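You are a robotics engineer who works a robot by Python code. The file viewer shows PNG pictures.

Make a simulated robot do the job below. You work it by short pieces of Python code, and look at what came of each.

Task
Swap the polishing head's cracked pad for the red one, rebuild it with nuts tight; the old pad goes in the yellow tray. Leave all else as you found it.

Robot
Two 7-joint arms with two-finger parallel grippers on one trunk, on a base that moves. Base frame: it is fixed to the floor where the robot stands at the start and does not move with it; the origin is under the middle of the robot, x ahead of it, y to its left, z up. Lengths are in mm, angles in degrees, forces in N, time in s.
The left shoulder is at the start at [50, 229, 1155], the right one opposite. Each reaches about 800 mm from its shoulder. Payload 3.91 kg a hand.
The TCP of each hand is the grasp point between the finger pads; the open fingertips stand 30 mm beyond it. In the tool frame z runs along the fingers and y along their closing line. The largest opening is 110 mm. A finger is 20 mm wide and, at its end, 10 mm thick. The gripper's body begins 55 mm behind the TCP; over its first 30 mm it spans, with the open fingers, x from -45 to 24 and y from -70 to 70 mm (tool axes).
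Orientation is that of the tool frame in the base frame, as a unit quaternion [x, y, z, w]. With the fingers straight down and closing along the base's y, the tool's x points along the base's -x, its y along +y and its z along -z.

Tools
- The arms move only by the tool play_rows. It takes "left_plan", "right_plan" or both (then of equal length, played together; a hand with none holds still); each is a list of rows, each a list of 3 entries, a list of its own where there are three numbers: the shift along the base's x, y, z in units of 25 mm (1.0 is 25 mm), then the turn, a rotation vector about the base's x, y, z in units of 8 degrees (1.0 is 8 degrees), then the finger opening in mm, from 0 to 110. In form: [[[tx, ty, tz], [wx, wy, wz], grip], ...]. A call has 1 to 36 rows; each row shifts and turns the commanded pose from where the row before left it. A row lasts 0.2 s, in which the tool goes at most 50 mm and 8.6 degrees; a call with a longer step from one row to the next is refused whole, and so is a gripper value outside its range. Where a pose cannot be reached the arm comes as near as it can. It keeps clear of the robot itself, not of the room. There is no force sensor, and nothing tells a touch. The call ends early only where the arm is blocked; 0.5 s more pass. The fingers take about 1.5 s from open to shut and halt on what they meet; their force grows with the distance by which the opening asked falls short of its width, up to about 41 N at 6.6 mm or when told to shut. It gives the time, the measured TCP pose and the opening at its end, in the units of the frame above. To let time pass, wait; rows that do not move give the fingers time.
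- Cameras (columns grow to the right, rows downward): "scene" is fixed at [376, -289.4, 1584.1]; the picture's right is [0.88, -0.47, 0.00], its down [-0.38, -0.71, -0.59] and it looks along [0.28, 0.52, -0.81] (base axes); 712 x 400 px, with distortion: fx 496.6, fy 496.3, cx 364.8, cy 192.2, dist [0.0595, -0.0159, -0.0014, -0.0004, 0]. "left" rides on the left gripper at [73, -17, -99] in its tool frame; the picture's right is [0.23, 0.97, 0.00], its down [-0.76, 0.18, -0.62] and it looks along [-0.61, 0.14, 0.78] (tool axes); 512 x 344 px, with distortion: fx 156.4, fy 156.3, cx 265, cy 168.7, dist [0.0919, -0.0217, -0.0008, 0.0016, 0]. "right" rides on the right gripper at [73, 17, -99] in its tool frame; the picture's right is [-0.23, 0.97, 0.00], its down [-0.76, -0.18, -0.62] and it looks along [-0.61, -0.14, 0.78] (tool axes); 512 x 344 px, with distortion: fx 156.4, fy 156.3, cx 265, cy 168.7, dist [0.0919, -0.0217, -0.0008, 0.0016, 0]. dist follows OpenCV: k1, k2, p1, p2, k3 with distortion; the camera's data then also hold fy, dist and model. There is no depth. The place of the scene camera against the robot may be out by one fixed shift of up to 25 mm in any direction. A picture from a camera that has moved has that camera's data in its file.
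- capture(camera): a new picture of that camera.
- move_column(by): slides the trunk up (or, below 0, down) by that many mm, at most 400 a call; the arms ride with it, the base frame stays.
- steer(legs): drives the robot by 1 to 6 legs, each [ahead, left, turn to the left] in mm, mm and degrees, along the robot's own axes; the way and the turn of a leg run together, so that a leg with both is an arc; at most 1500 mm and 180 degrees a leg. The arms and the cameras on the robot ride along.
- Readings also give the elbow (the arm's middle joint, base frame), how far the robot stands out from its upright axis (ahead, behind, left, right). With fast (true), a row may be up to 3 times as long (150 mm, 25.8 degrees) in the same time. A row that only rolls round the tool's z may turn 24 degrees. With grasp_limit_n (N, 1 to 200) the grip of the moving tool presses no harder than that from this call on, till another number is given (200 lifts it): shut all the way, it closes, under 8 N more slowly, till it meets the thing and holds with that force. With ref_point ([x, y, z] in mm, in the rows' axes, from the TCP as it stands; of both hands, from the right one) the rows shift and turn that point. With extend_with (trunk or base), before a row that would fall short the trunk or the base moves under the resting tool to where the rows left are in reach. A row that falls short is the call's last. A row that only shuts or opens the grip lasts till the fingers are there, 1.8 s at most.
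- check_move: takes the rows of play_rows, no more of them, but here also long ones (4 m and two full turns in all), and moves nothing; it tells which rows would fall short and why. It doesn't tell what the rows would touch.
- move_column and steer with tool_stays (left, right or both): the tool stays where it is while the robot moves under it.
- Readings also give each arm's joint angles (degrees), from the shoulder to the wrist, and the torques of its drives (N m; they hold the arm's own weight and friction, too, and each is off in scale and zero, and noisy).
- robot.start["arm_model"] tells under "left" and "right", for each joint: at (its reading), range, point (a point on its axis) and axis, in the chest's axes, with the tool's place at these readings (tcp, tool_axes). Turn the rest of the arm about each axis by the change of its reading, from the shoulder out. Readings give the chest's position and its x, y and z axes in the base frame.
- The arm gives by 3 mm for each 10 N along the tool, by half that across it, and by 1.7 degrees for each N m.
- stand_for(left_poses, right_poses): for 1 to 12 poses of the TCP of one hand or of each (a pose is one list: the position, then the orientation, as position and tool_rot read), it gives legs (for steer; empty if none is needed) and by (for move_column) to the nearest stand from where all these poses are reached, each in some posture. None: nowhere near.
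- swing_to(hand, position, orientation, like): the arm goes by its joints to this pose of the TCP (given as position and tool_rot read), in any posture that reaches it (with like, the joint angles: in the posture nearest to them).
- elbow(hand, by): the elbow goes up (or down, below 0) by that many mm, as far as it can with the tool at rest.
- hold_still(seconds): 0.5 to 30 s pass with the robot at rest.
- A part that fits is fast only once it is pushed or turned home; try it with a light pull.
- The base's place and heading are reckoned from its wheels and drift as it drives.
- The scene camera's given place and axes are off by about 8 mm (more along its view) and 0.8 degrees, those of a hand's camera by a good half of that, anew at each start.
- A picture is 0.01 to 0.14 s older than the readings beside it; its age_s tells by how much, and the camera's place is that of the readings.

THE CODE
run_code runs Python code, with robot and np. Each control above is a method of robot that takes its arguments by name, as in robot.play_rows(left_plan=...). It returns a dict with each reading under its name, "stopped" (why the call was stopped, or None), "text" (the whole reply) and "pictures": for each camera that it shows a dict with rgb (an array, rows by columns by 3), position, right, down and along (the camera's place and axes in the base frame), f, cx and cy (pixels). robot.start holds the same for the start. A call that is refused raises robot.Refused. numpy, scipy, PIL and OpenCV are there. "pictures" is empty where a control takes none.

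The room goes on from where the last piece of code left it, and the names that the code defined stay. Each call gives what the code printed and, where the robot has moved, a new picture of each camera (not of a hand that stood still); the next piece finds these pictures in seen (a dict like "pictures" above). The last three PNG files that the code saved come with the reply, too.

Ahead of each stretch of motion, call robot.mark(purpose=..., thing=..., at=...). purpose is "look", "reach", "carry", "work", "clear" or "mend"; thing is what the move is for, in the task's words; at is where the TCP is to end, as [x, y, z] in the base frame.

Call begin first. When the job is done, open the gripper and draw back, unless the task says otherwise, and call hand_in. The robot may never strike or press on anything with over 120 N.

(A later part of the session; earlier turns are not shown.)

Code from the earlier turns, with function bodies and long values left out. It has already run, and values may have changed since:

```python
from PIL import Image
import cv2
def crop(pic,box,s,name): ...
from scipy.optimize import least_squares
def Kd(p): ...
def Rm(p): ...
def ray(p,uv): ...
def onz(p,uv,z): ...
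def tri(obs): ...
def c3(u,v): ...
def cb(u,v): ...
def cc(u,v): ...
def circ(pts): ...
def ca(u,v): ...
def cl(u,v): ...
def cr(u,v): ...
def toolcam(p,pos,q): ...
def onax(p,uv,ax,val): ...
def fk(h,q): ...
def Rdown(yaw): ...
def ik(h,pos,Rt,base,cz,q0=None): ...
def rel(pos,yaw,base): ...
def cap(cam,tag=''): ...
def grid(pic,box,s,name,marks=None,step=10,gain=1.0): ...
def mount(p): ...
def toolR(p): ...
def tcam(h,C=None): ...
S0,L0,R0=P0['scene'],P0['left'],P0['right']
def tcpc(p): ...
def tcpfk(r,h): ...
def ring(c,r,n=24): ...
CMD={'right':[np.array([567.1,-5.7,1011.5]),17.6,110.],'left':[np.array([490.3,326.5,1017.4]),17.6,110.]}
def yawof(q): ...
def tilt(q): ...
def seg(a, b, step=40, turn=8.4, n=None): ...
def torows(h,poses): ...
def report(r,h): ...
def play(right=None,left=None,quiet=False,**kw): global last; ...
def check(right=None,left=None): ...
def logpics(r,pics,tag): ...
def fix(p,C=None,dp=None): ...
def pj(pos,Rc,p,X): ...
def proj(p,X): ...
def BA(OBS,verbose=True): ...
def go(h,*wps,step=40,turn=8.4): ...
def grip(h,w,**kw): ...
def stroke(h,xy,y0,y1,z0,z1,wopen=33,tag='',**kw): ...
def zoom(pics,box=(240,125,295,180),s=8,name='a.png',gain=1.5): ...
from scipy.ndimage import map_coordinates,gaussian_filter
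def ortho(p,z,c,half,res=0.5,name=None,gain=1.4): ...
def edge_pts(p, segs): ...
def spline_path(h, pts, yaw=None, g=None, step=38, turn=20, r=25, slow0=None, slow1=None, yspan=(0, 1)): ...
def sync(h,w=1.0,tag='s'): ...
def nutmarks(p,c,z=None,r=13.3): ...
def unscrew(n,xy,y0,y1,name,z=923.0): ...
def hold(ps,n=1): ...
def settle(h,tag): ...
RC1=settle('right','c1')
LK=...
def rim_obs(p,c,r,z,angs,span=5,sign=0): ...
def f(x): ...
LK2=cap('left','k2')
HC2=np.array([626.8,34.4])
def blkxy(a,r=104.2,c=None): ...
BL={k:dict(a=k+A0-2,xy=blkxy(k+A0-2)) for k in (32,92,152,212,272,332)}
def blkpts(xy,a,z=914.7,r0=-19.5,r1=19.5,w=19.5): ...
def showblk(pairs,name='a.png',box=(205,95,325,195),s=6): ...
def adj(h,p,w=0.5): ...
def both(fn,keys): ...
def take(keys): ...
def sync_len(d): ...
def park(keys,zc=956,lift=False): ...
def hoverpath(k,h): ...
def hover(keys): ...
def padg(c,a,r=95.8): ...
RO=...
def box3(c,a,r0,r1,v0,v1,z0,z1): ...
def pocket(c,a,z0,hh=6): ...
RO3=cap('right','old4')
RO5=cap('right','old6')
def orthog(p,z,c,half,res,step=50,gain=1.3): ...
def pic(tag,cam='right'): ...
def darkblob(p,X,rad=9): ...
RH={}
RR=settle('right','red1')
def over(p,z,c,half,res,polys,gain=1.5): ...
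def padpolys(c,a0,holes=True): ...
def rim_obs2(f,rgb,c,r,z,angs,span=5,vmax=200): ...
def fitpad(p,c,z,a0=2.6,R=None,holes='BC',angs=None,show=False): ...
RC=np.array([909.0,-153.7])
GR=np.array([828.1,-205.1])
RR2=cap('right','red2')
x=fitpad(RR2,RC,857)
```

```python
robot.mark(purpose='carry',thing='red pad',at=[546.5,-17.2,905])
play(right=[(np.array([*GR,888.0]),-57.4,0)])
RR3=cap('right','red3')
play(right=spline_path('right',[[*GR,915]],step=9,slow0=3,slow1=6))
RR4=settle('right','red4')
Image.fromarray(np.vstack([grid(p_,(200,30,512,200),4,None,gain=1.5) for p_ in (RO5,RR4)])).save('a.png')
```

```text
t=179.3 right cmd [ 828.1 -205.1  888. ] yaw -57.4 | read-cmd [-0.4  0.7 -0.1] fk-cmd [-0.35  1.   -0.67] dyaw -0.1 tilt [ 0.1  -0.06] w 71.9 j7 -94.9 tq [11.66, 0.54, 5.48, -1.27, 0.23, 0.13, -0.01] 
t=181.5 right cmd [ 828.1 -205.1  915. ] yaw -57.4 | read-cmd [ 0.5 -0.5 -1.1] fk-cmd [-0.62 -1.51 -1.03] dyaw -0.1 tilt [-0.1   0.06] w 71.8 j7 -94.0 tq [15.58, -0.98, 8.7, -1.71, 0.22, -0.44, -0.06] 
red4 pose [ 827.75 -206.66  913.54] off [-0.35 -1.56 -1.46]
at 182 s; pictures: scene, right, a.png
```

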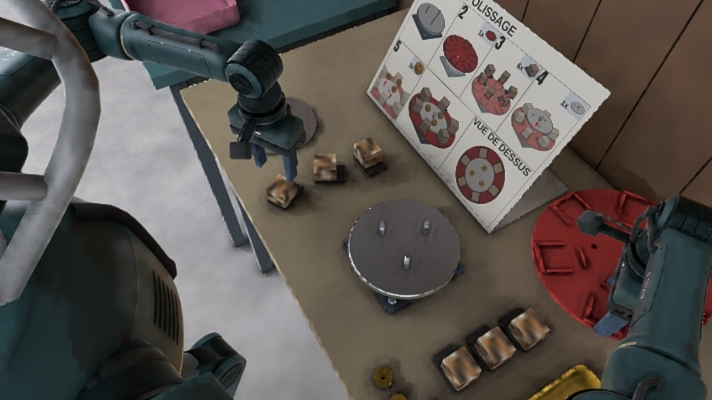

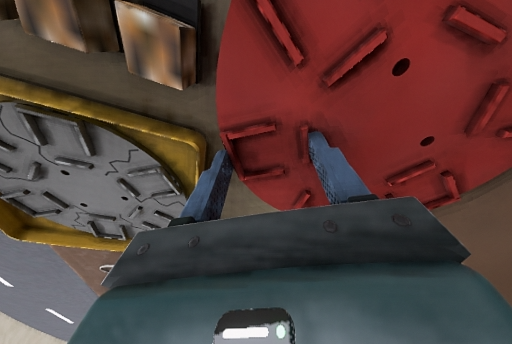

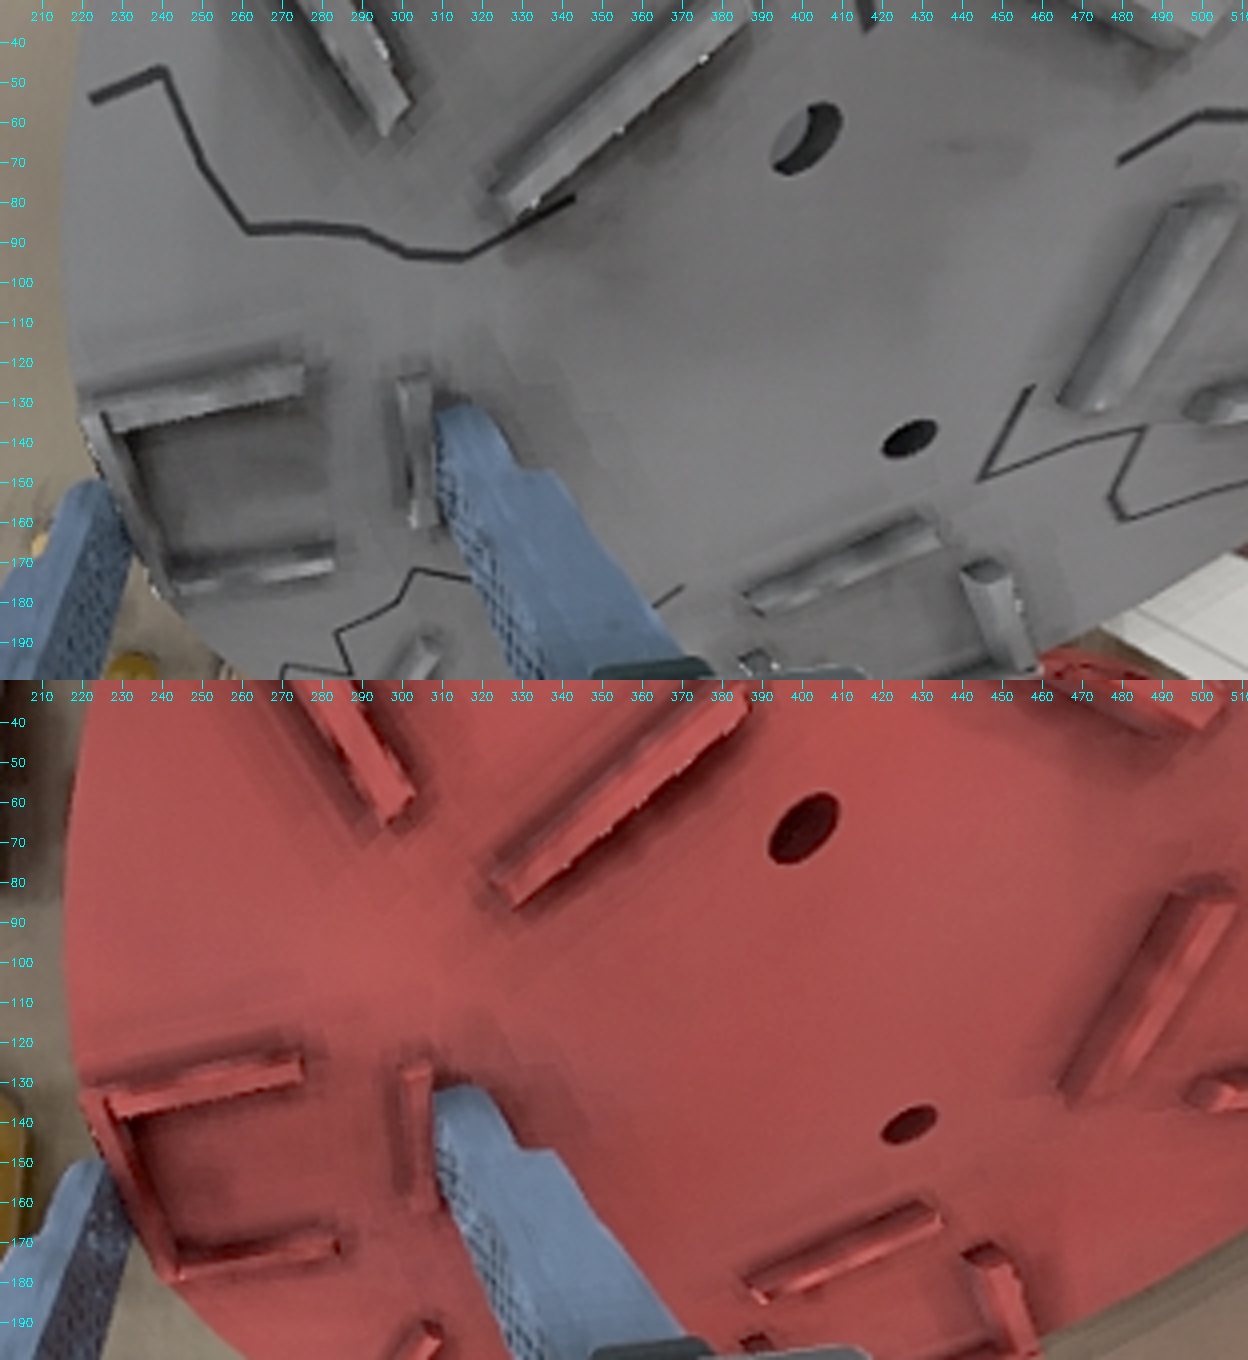

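```python
# studs' tips from two close views, holes in the tool frame
ST={'B':tri([(fix(RO),(401.0,66.3)),(fix(RO3),(435.8,70.6)),(fix(LK2),(315.5,141.2)),(fix(RC1),(333.6,163.6))]),
    'C':tri([(fix(RO),(425.8,140.3)),(fix(RO3),(456.6,157.3)),(fix(LK),(258.4,162.4))])}
print(ST)
tcR=tcam('right')
for nm,p_,hb,hc in (('old',RO5,(401.0,64.0),(426.5,138.8)),('red',RR4,(400.2,66.4),(426.5,140.3))):
    print(nm,[onz(tcR,uv,30.4) for uv in (hb,hc)])
dT=np.mean([onz(tcR,uv,30.4) for uv in ((401.0,64.0),(426.5,138.8))],0)-np.mean([onz(tcR,uv,30.4) for uv in ((400.2,66.4),(426.5,140.3))],0)
Gold=(pic('old3')['tcp']+RO3['tcp'])[:2]/2
GN=Gold+(Rdown(-57.4)@dT)[:2];print(Gold,GN)
ps=spline_path('right',[[*GR,955],[575,-195,955],[*GN,955],[*GN,943]],step=26,slow0=8,slow1=3,r=70)
cen=np.array([p_[0][:2] for p_ in ps])+(RC-GR);print('sheet clearance',min(np.linalg.norm(cen-[x_,16],axis=1).min() for x_ in (815,835,860))-134)
print([p_[0].round() for p_ in ps])
if 'every row' in check(right=ps):
    play(right=hold(ps))
    RH1=cap('right','rh1');print(RH1['tcp'],RH1['tcp_c'])
```

```text
{'B': (array([604.65,  69.76, 900.11]), [0.2, 0.3, 0.9, 0.6]), 'C': (array([669.73,  36.26, 898.73]), [0.6, 0.2, 0.5])}
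old [array([43.22, 94.21, 30.4 ]), array([-18.04, 129.12,  30.4 ])]
red [array([41.97, 94.14, 30.4 ]), array([-19.57, 129.64,  30.4 ])]
[546.96 -17.37] [546.02 -16.32]
sheet clearance 31.99178599563811
[array([ 828., -205.,  927.]), array([ 820., -205.,  946.]), array([ 796., -204.,  953.]), array([ 770., -203.,  955.]), array([ 745., -202.,  955.]), array([ 720., -201.,  955.]), array([ 695., -200.,  955.]), array([ 669., -199.,  955.]), array([ 644., -198.,  955.]), array([ 619., -194.,  955.]), array([ 596., -183.,  955.]), array([ 579., -166.,  955.]), array([ 568., -143.,  955.]), array([ 563., -118.,  955.]), array([558., -93., 955.]), array([554., -68., 955.]), array([550., -43., 954.]), array([547., -23., 952.]), array([546., -16., 947.]), array([546., -16., 943.])]
every row is in reach
t=186.0 right cmd [546.02 -16.32 943.  ] yaw -57.4 | read-cmd [ 1.38 -0.88 -0.2 ] fk-cmd [ 0.39  0.69 -0.84] dyaw -0.1 tilt [-0.1   0.06] w 71.8 j7 -25.5 tq [11.84, -0.11, 9.8, -0.84, -0.35, -0.23, -0.03] 
[546.48 -16.65 942.68] [545.62 -17.13 943.07]
at 186 s; pictures: scene, right
```

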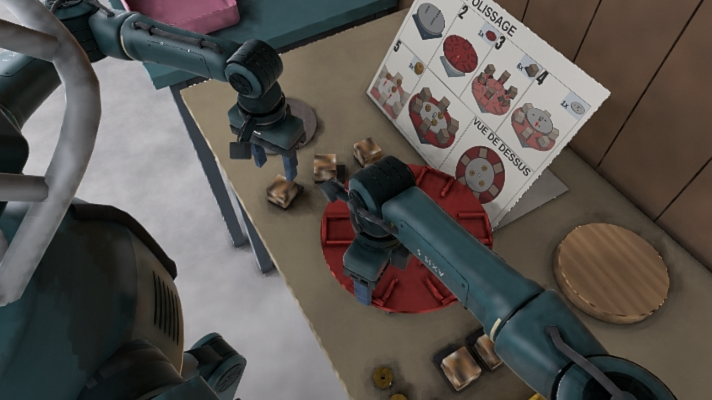

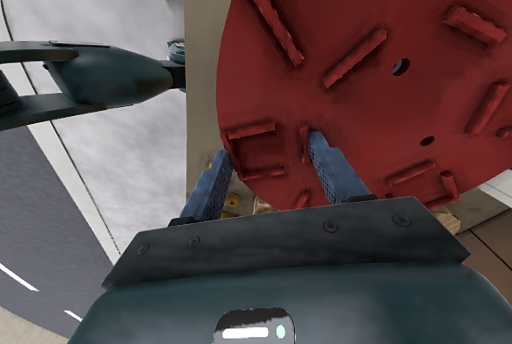

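```python
robot.mark(purpose='work',thing='red pad',at=[*GN,905])
GN2=GN+[-0.3,0.2]
play(right=go('right',([*GN2,928],None,None,dict(step=2.5))))
RH2=cap('right','rh2');print(RH2['tcp'])
Image.fromarray(np.vstack([grid(p_,(360,40,470,160),5,None,gain=1.5) for p_ in (RH1,RH2)])).save('a.png')
```

```text
t=187.7 right cmd [545.72 -16.12 928.  ] yaw -57.4 | read-cmd [-1.42  0.22  0.8 ] fk-cmd [-0.33  0.81  0.01] dyaw -0.2 tilt [ 0.09 -0.31] w 71.8 j7 -24.9 tq [11.84, -0.77, 9.49, -0.45, 0.07, -0.17, -0.14] 
[544.95 -16.05 928.5 ]
at 188 s; pictures: scene, right, a.png
```

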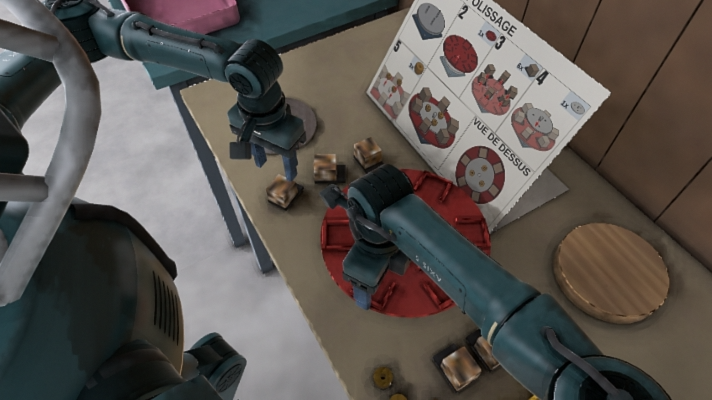

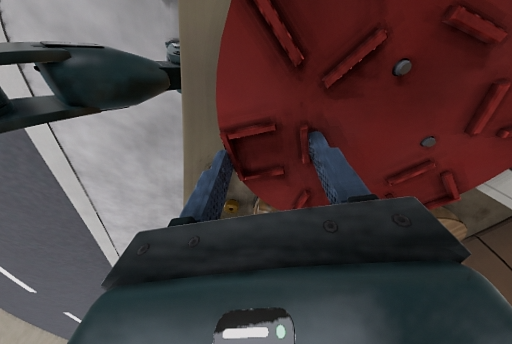

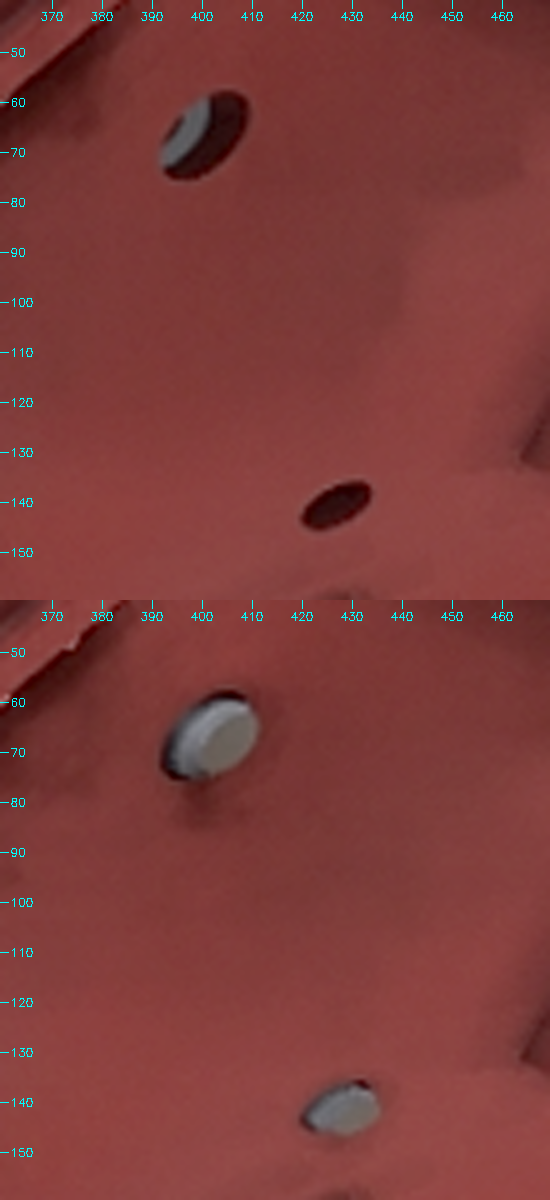

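```python
GN3=GN+[0.3,0]
play(right=spline_path('right',[[*GN3,903]],step=5,slow1=2))
RH3=cap('right','rh3');print(RH3['tcp'])
Image.fromarray(np.vstack([grid(p_,(360,40,480,170),5,None,gain=1.5) for p_ in (RO3,RH3)])).save('a.png')
```

```text
t=189.1 right cmd [546.32 -16.32 903.  ] yaw -57.4 | read-cmd [-0.52  0.22  2.1 ] fk-cmd [-0.28  0.73  1.09] dyaw -0.2 tilt [0. 0.] w 71.9 j7 -25.0 tq [11.35, -1.28, 8.79, -0.67, -0.67, -0.52, 0.09] 
[545.47 -16.18 904.81]
at 189 s; pictures: scene, right, a.png
```

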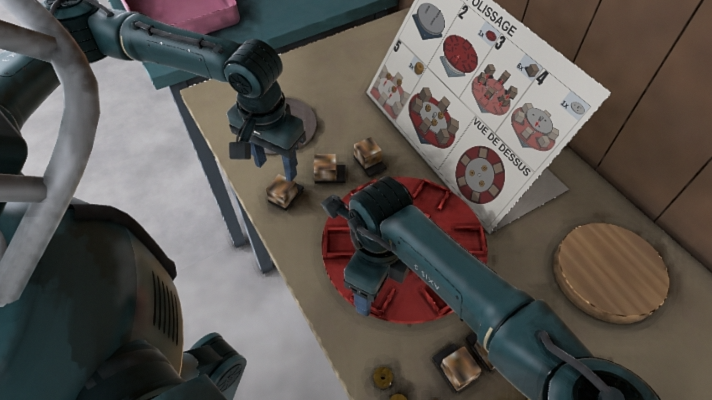

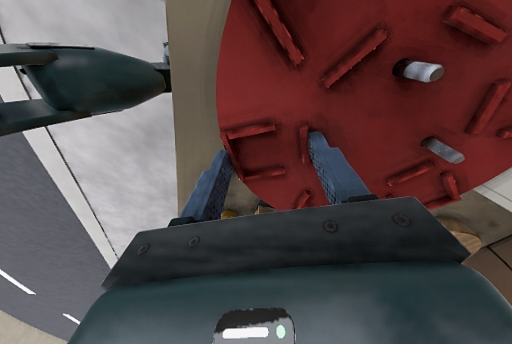

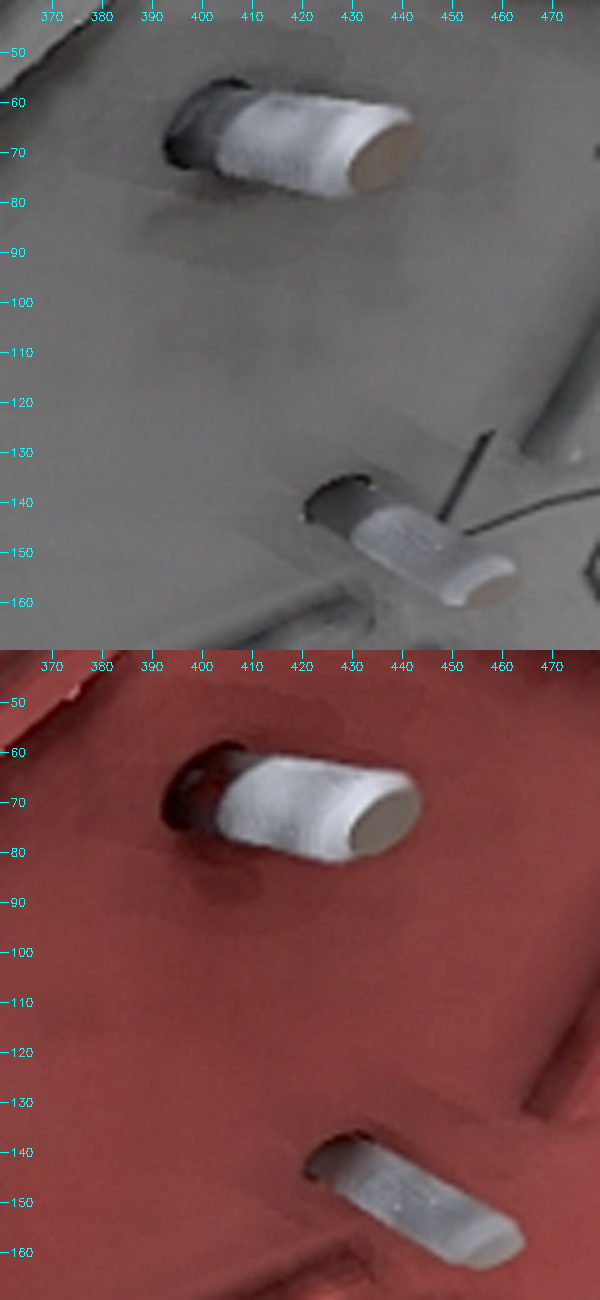

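```python
robot.mark(purpose='clear',thing='red pad',at=[*GN3,935])
play(right=[(np.array([*GN3,904.8]),-57.4,71.9-8),(np.array([*GN3,904.8]),-57.4,82)]+spline_path((np.array([*GN3,904.8]),-57.4,82),[[*GN3,932]],step=12,slow0=4,slow1=5))
RN=settle('right','rn')
Image.fromarray(np.hstack([over(RN,880.5,HC2-[30,15],110,1/3,padpolys(HC2,2.6,False)),over(RO,880.5,HC2-[30,15],110,1/3,padpolys(HC2,2.6,False))])).save('a.png')
```

```text
t=191.0 right cmd [546.32 -16.32 932.  ] yaw -57.4 | read-cmd [ 1.28 -0.58 -2.6 ] fk-cmd [ 2.44  0.38 -1.94] dyaw -0.1 tilt [0. 0.] w 81.9 j7 -25.8 tq [10.11, -0.54, 7.49, -0.52, 0.2, -0.04, -0.04] 
rn pose [547.55 -16.96 930.13] off [ 1.23 -0.64 -1.87]
at 191 s; pictures: scene, right, a.png
```

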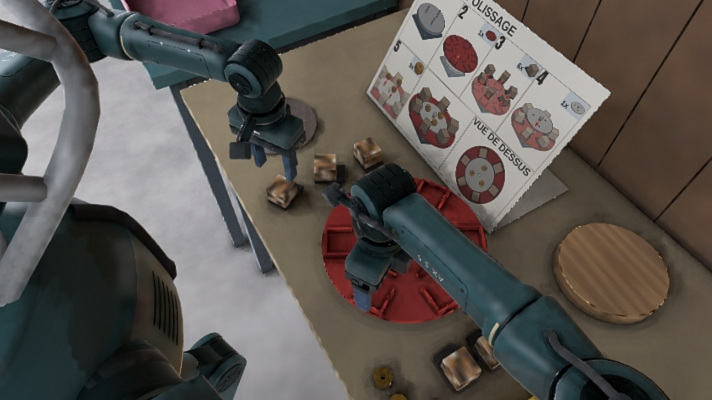

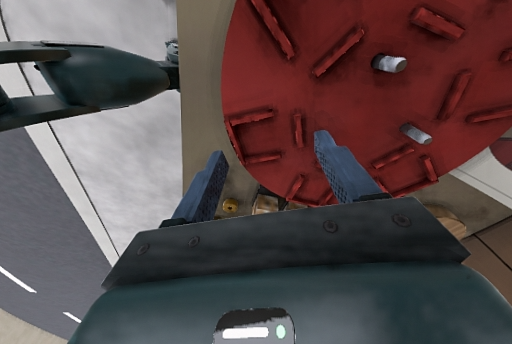

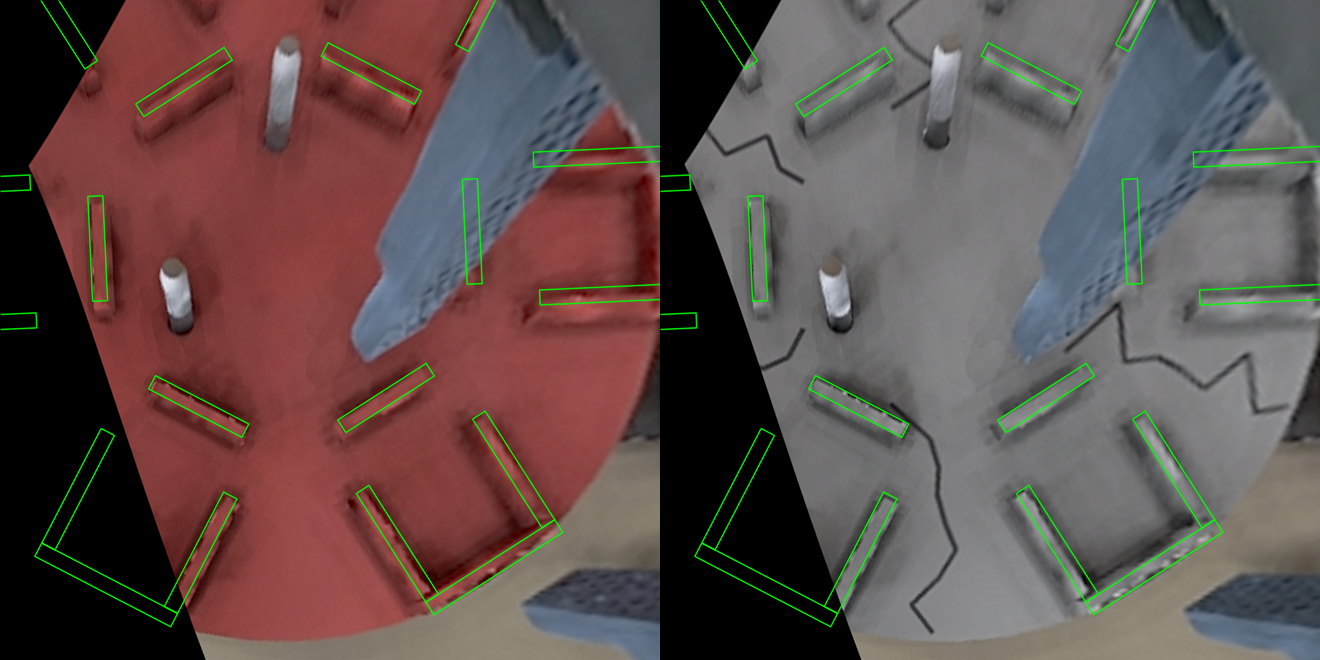

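```python
def fetchpath(k,h,zc=950):
    pk=BL[k]['ppic']['tcp'][:2]*0.5+BL[k]['park']*0.5;c=CMD[h][0]
    pts=[]
    if np.linalg.norm(c[:2]-pk)>10: pts=[[*c[:2],max(zc,c[2]+1)],[*pk,zc]]
    return spline_path(h,pts+[[*pk,868.2]],yaw=BL[k]['pyaw'],g=52,turn=8.2,slow0=8,slow1=3,step=34,yspan=(max(1,935-c[2]) if pts else 1,-62),r=25)
def edge_v(p,us,v0,v1):
    im=p['rgb'].astype(float);out=[]
    for u,a,b in zip(us,v0,v1):
        v=np.arange(a,b,.1);pr=np.array([np.mean([map_coordinates(im[...,c],[v,np.full_like(v,u+du)],order=1) for du in(-1,0,1)],0) for c in range(3)])
        g=np.gradient(gaussian_filter(np.log(pr[0]+8),4));out.append(v[g.argmax()])
    return np.array(out)
def inhand(k,p):
    # shift of the block along the tool's x against the grip in the old pocket, from the brass body's lower edge
    h=BL[k]['h'];tc=tcam(h);g=BL[k]['gpic']
    zt=lambda q,top:q['tcp'][2]-top
    X=np.array([[19.5,y,42.] for y in (-12,-6,0,6,12)]);uv=proj(tc,X)
    e0=edge_v(g,uv[:,0],uv[:,1]-5,uv[:,1]+4);e1=edge_v(p,uv[:,0],uv[:,1]-5,uv[:,1]+4)
    z0=g['tcp'][2]-881.5;z1=p['tcp'][2]-(881.5-54.7)
    x0=np.median([onz(tc,(u,v),z0)[0] for u,v in zip(uv[:,0],e0)]);x1=np.median([onz(tc,(u,v),z1)[0] for u,v in zip(uv[:,0],e1)])
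    print(k,'edge px',e0.round(1),e1.round(1),'x',round(x0,2),round(x1,2),'z',round(z0,1),round(z1,1))
    return x0,x1,z1
def fetch(keys):
    d=both(fetchpath,keys)
    robot.mark(purpose='reach',thing='blocks',at=[*BL[keys[0]]['park'],868])
    assert 'every row' in check(**d)
    play(**d)
    regrip(keys)
def regrip(keys):
    robot.mark(purpose='carry',thing='blocks',at=[*BL[keys[0]]['xy'],923])
    play(**both(lambda k,h:[(CMD[h][0].copy(),CMD[h][1],0)],keys))
    for k in keys:
        p=BL[k]['rpic']=cap(BL[k]['h'],'r%d'%k);BL[k]['ih']=inhand(k,p)
    Image.fromarray(np.vstack([np.hstack([grid(BL[k][t],(220,85,315,190),6,None,gain=1.5) for t in('gpic','rpic')]) for k in keys])).save('a.png')
fetch([32,212])
```

```text
every row is in reach
t=194.0 right cmd [ 724.17 -171.6   868.2 ] yaw -87.4 | read-cmd [ 1.73  0.   -0.3 ] fk-cmd [-0.4   1.28 -0.02] dyaw -0.2 tilt [-0.01  0.32] w 52.4 j7 -41.3 tq [11.1, -0.73, 7.18, -0.78, 0.09, -0.07, 0.03] 
t=194.0 left cmd [495.07 246.01 868.2 ] yaw 32.6 | read-cmd [-0.87  2.09  0.  ] fk-cmd [-2.48  3.2  -0.42] dyaw 0.0 tilt [0.08 0.14] w 52.3 j7 84.5 tq [15.4, 1.02, 3.7, 0.27, 0.06, -0.01, -0.01] 
t=195.1 right cmd [ 724.17 -171.6   868.2 ] yaw -87.4 | read-cmd [ 1.63  0.1  -0.2 ] fk-cmd [-0.6   1.02 -0.02] dyaw -0.2 tilt [-0.01  0.32] w 38.3 j7 -41.3 tq [11.2, -0.22, 7.35, -0.85, 0.16, -0.07, 0.0] 
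t=195.1 left cmd [495.07 246.01 868.2 ] yaw 32.6 | read-cmd [-0.87  1.99  0.1 ] fk-cmd [-2.07  3.12  0.1 ] dyaw 0.0 tilt [0.08 0.14] w 38.3 j7 84.5 tq [15.45, 1.99, 3.69, 0.18, 0.06, 0.01, -0.04] 
32 edge px [127.3 125.7 124.4 122.7 121.4] [127.2 125.4 124.3 122.5 121.2] x 20.88 21.26 z 41.4 40.9
212 edge px [123.1 124.8 126.4 127.5 128.7] [123.3 124.9 126.4 127.6 128.8] x 18.58 18.55 z 41.4 41.3
at 195 s; pictures: scene, right, left, a.png
```

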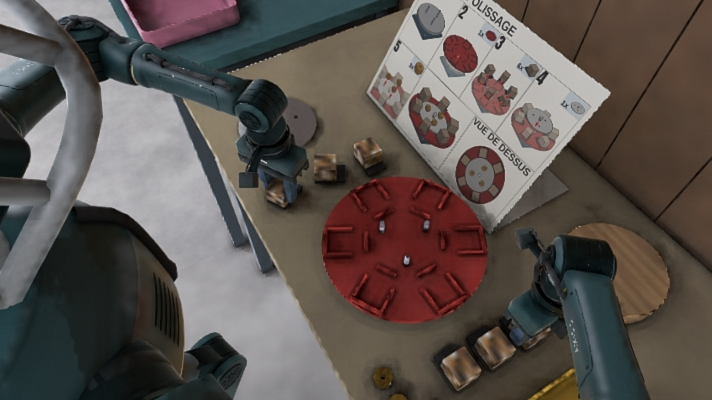

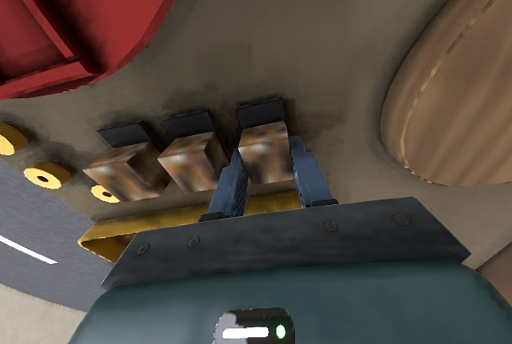

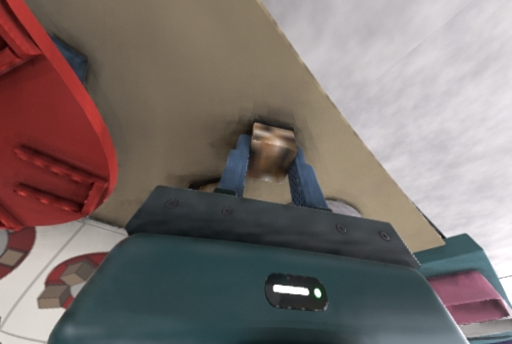

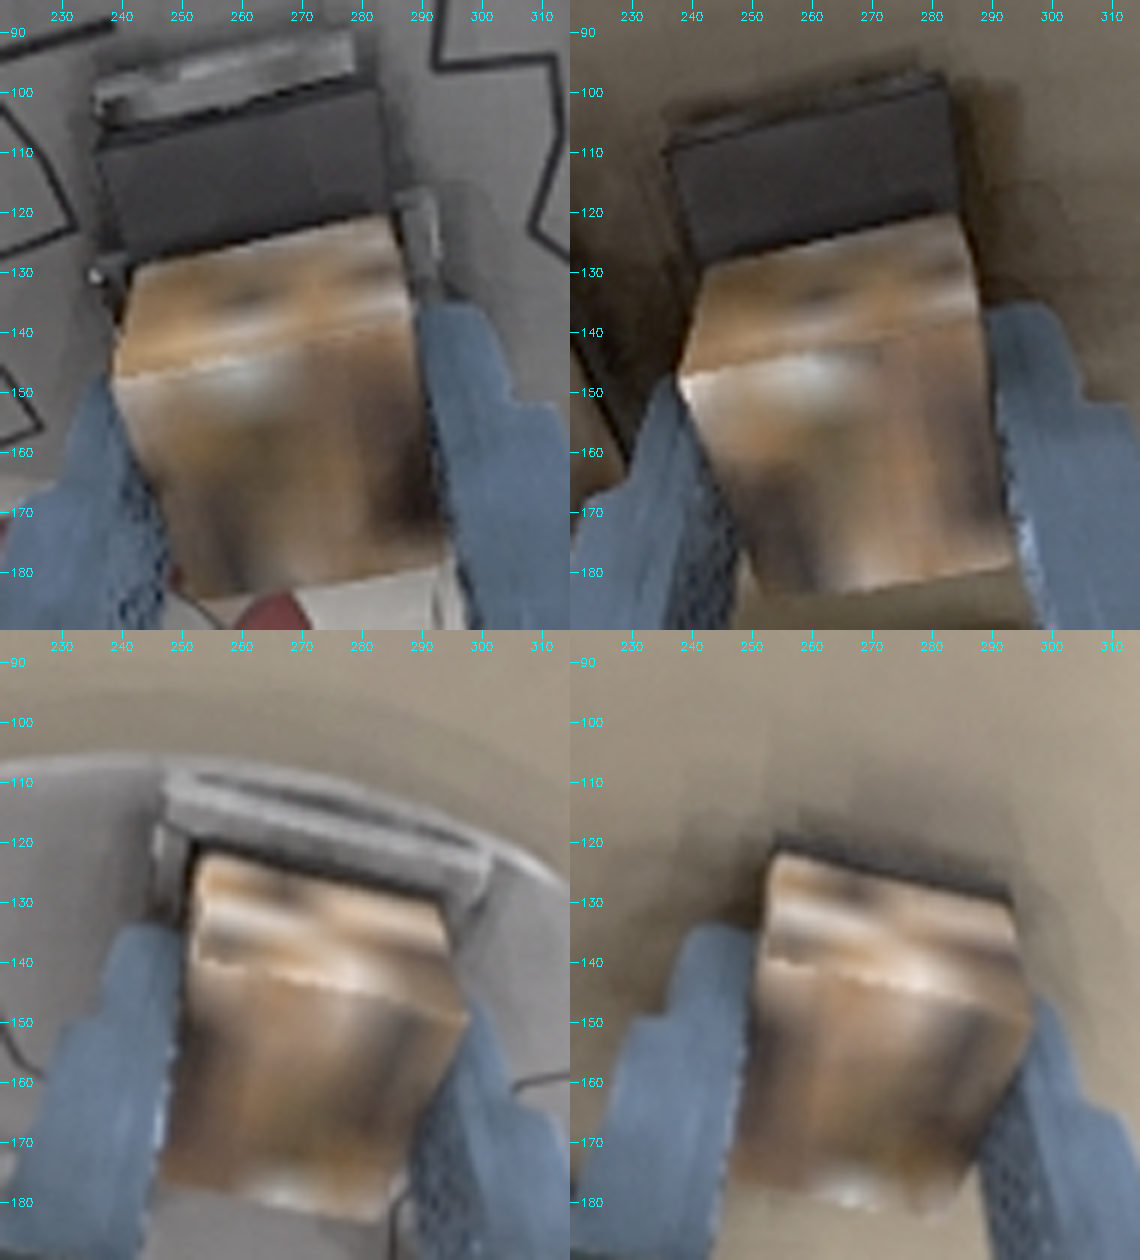

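```python
PC=np.array([626.5,34.4]);PA=2.55   # red pad's centre and heading
def blktarget(k,c=None):
    c=PC if c is None else c;x0,x1,z1=BL[k]['ih']
    off=x1-19.2   # block's centre along tool x
    return blkxy(k-2+PA,104.2,c)-off*Rdown(BL[k]['yaw'])[:2,0]
def bringpath(k,h,zc=958):
    T=blktarget(k)
    return hold(spline_path(h,[[*CMD[h][0][:2],zc],[*T,zc],[*T,932.5]],yaw=BL[k]['yaw'],slow0=5,slow1=3,step=32,turn=8.2,r=22,yspan=(60,-22)))
def rimfit(p,show=None):
    f=fix(p);im=p['rgb'].astype(float);red=(im[...,0]-im[...,1])/(im[...,0]+im[...,1]+20);obs=[]
    cam=f['position']
    for a in range(0,360,3):
        if min(abs((a-PA-30)%60),60-abs((a-PA-30)%60))<15: continue   # skip the pocket walls
        d=np.array([np.cos(np.radians(a)),np.sin(np.radians(a)),0])
        z=868.7 if (cam[:2]-PC)@d[:2]>134 else 874.7
        t=np.linspace(-5,5,81);W=np.array([*PC,z])+np.outer(133.8+t,d)
        v=W[40]-cam
        if v@f['along']<0.5*np.linalg.norm(v): continue
        uv=proj(f,W)
        if (uv<1).any() or (uv[:,0]>510).any() or (uv[:,1]>340).any(): continue
        pr=map_coordinates(red,[uv[:,1],uv[:,0]],order=1)
        hi,lo=pr[:12].mean(),pr[-12:].mean()
        if hi<0.25 or lo>0.13 or lo<0.0: continue
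        k=np.argmax(pr<(hi+lo)/2);obs.append((a,onz(f,uv[k],z)[:2]))
    Pn=np.array([o[1] for o in obs])
    s=least_squares(lambda x:np.r_[np.linalg.norm(Pn-x[:2],axis=1)-x[2],(x[2]-133.8)*1.5,(x[:2]-PC)*.3],[*PC,133.8],loss='cauchy',f_scale=.5)
    print('rim',s.x,'n',len(obs),[o[0] for o in obs][::3],'res',np.std(s.fun).round(2))
    return s.x[:2]
def lookblk(keys,tag='i'):
    ims=[]
    for k in keys:
        h=BL[k]['h'];p=cap(h,tag+str(k));BL[k]['ipic']=p
        c=rimfit(p);T=blktarget(k,c);BL[k]['err']=T-p['tcp'][:2]
        print(k,'pose',p['tcp'],'go by (rim)',BL[k]['err'],'go by (readings)',blktarget(k)-p['tcp'][:2])
        m=blkxy(k,98,PC)
        ims.append(np.hstack([over(q,880.3,m,55,1/5.5,padpolys(cc_,PA,False),gain=1.6) for q,cc_ in ((p,PC),(BL[k]['gpic'],HC2))]))
    Image.fromarray(np.vstack(ims)).save('a.png')
d={'left':bringpath(212,'left')}
assert 'every row' in check(**d)
robot.mark(purpose='carry',thing='blocks',at=[*BL[212]['xy'],923])
play(**d);lookblk([212])
```

```text
every row is in reach
t=198.5 left cmd [538.12 -22.01 932.5 ] yaw 32.6 | read-cmd [-1.72  0.71 -1.2 ] fk-cmd [-0.92 -0.27  0.09] dyaw 0.0 tilt [0.08 0.14] w 38.3 j7 106.1 tq [16.6, -1.1, 4.09, -0.22, -0.02, 0.04, -0.05] 
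rim [624.97  33.15 132.65] n 30 [126, 135, 174, 183, 192, 231, 240, 249, 288, 297] res 0.39
212 pose [536.15 -21.55 931.41] go by (rim) [ 0.45 -1.71] go by (readings) [ 1.97 -0.46]
at 199 s; pictures: scene, left, a.png
```

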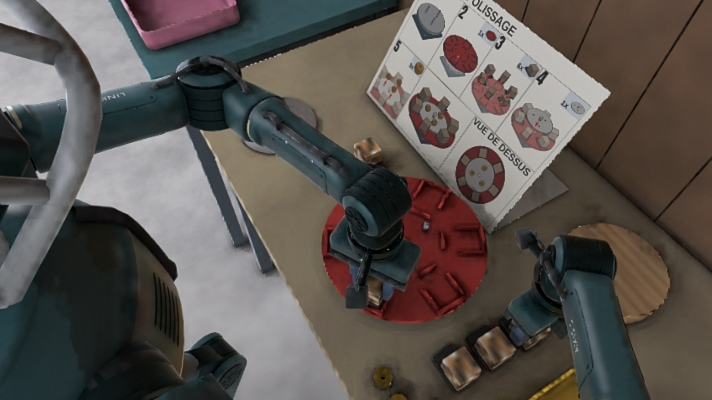

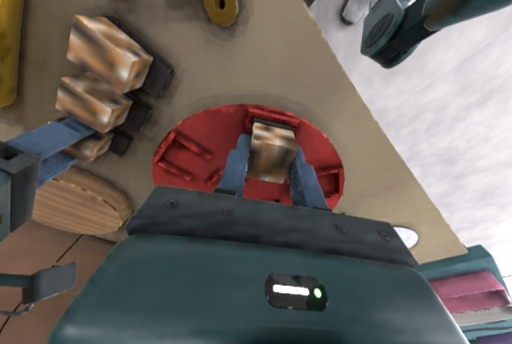

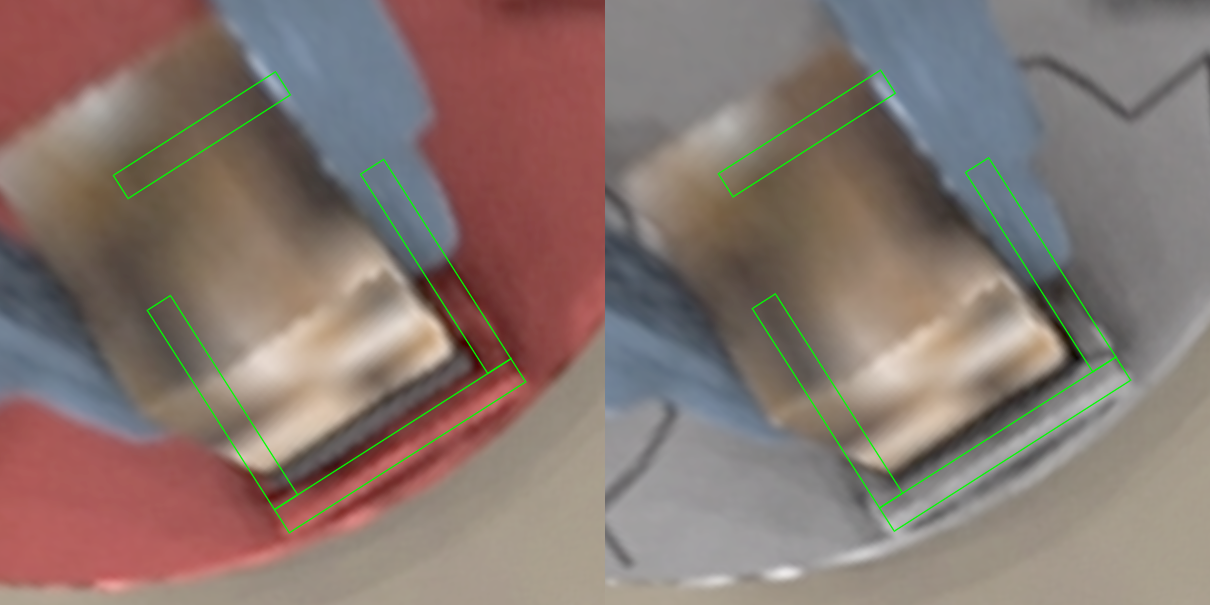

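```python
def insert(errs,tag='s'):
    d={}
    for k,e in errs.items():
        h=BL[k]['h'];c=CMD[h][0];dz=BL[k]['ipic']['tcp'][2]-c[2];T=c[:2]+e
        seat=881.5+BL[k]['ih'][2]
        d[h]=go(h,([*T,c[2]-.5],None,None),([*T,seat-1.5-.5*dz],None,None,dict(step=2.6)))
    robot.mark(purpose='work',thing='blocks',at=[*T,923])
    play(**d);ims=[]
    for k in errs:
        p=BL[k]['spic']=cap(BL[k]['h'],tag+str(k));print(k,'seat',p['tcp'],'height over expected',round(p['tcp'][2]-881.5-BL[k]['ih'][2],1))
        ims.append(np.hstack([grid(BL[k][t],(220,85,315,190),6,None,gain=1.5) for t in('gpic','spic')]))
    Image.fromarray(np.vstack(ims)).save('a.png')
insert({212:np.array([1.4,-0.4])})
```

```text
t=199.7 left cmd [539.52 -22.41 921.8 ] yaw 32.6 | read-cmd [-2.12  0.21  1.5 ] fk-cmd [-1.03  0.27  2.28] dyaw 0.0 tilt [0.08 0.14] w 38.3 j7 105.7 tq [14.77, -0.75, 3.57, -0.28, 0.13, 0.12, -0.16] 
212 seat [537.45 -21.77 923.5 ] height over expected 0.7
at 200 s; pictures: scene, left, a.png
```

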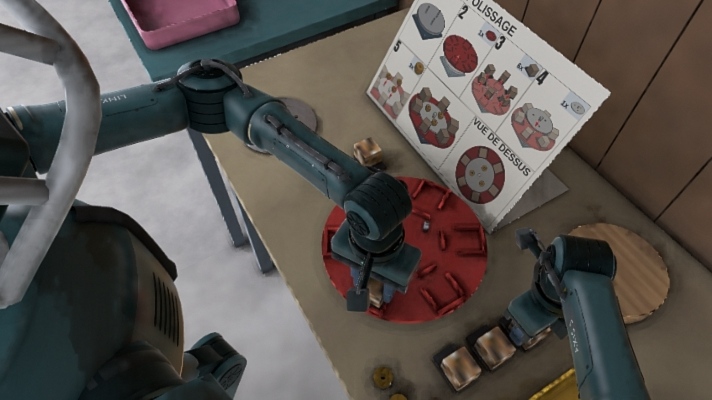

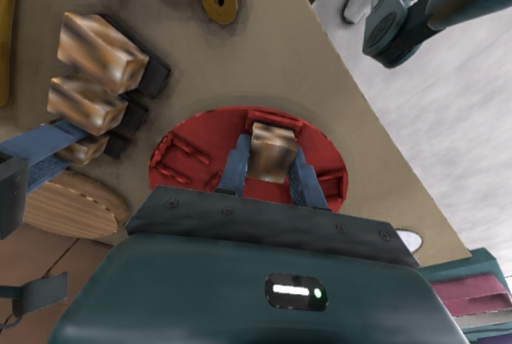

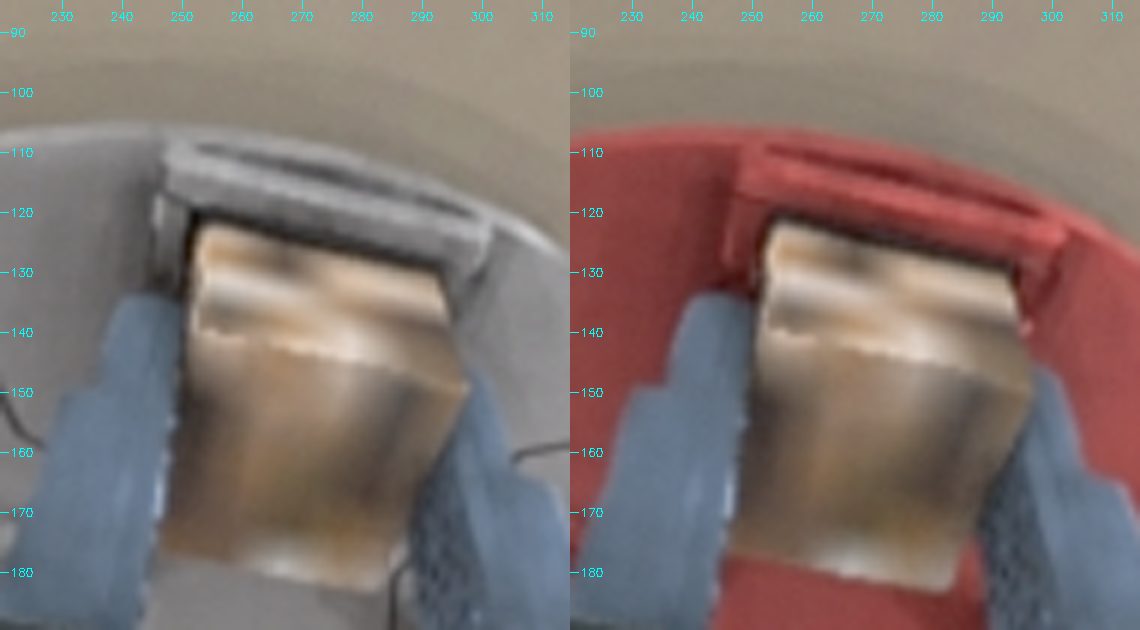

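```python
def release(keys):
    robot.mark(purpose='clear',thing='blocks',at=[*BL[keys[0]]['xy'],965])
    play(**both(lambda k,h:[(CMD[h][0]+[0,0,1.0],CMD[h][1],0),(CMD[h][0]+[0,0,1.0],CMD[h][1],53)],keys),quiet=True)
release([212])
d={'left':fetchpath(152,'left',zc=965),'right':bringpath(32,'right',zc=963)}
print({h:len(v) for h,v in d.items()})
assert 'every row' in check(**d)
robot.mark(purpose='carry',thing='blocks',at=[*BL[32]['xy'],923])
play(**d);lookblk([32])
```

```text
{'left': 15, 'right': 22}
every row is in reach
t=205.0 right cmd [716.07  91.57 932.5 ] yaw 32.6 | read-cmd [-0.57  0.93 -0.1 ] fk-cmd [-0.63  1.56 -0.17] dyaw 0.2 tilt [0.16 0.28] w 38.3 j7 -146.7 tq [14.68, 0.17, 7.28, -1.12, 0.1, -0.05, 0.04] 
t=205.0 left cmd [589.68 259.71 868.2 ] yaw -27.4 | read-cmd [-0.68  1.39  0.4 ] fk-cmd [-1.26  2.8   0.48] dyaw 0.1 tilt [0.05 0.22] w 53.3 j7 11.7 tq [18.39, 1.19, 3.8, 0.05, 0.09, -0.07, -0.04] 
rim [626.77  35.46 133.85] n 24 [0, 9, 57, 66, 75, 303, 312, 351] res 0.13
32 pose [715.92  92.32 932.55] go by (rim) [0.43 0.32] go by (readings) [ 0.15 -0.75]
at 205 s; pictures: scene, right, left, a.png
```

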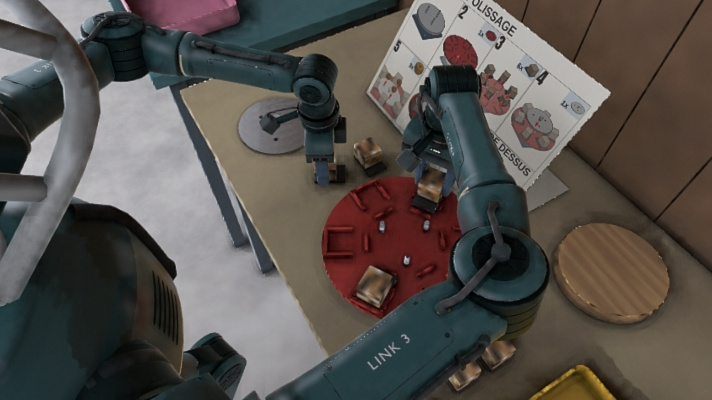

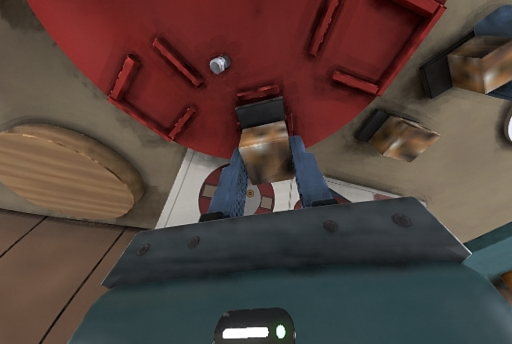

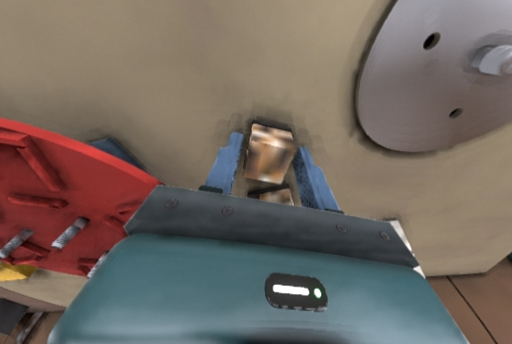

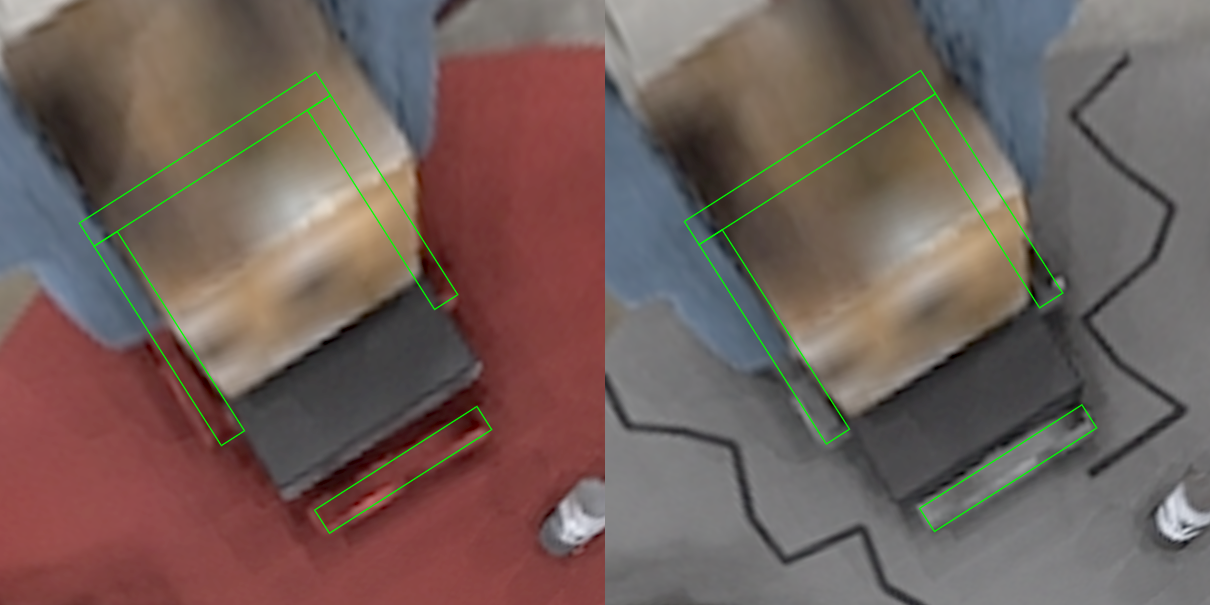

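```python
insert({32:np.array([0.3,0.0])})
```

```text
t=206.5 right cmd [716.37  91.57 920.91] yaw 32.6 | read-cmd [-0.17 -0.47  6.89] fk-cmd [-0.07  0.51  6.34] dyaw -0.1 tilt [0.3  0.21] w 38.3 j7 -146.9 tq [9.96, 0.15, 4.03, -1.48, -0.31, -0.56, 0.0] 
32 seat [715.96  91.3  927.27] height over expected 4.8
at 207 s; pictures: scene, right, a.png
```

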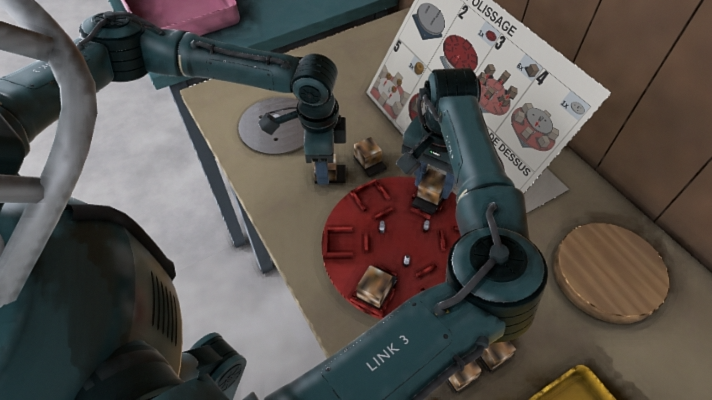

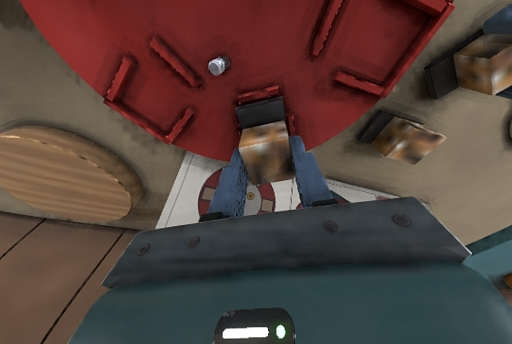

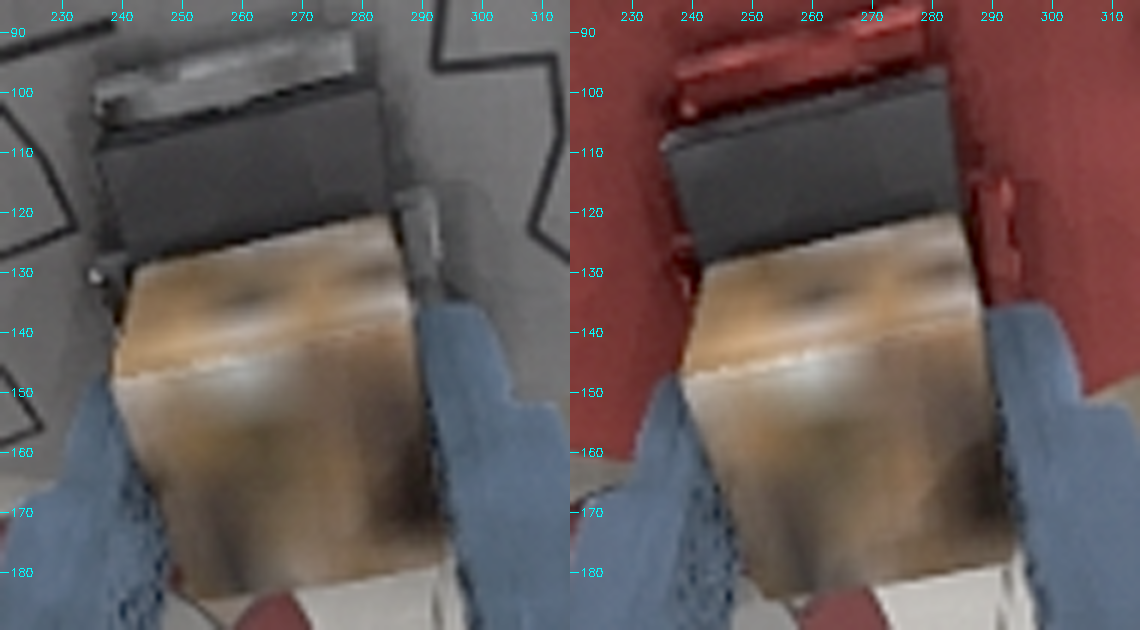

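```python
k=32;c=CMD['right'][0].copy();u=Rdown(BL[k]['yaw'])[:2,0]
T=c[:2]+1.7*u
robot.mark(purpose='mend',thing='blocks',at=[*T,923])
play(right=go('right',([*c[:2],928.5],None,None,dict(step=4)),([*T,928.3],None,None),([*T,928],None,None),([*T,921.3],None,None,dict(step=2.3))))
p=BL[k]['spic']=cap('right','s32b');print(p['tcp'],p['tcp'][2]-881.5-BL[k]['ih'][2])
Image.fromarray(np.hstack([grid(BL[k][t],(220,85,315,190),6,None,gain=1.5) for t in('gpic','spic')])).save('a.png')
```

```text
t=208.1 right cmd [714.94  90.66 921.3 ] yaw 32.6 | read-cmd [-0.34 -0.06  1.9 ] fk-cmd [-0.27  0.78  2.23] dyaw 0.0 tilt [0.08 0.14] w 38.3 j7 -146.6 tq [13.67, 0.19, 6.83, -1.42, -0.29, 0.01, -0.09] 
[714.62  90.74 923.51] 1.0787647065877763
at 208 s; pictures: scene, right, a.png
```

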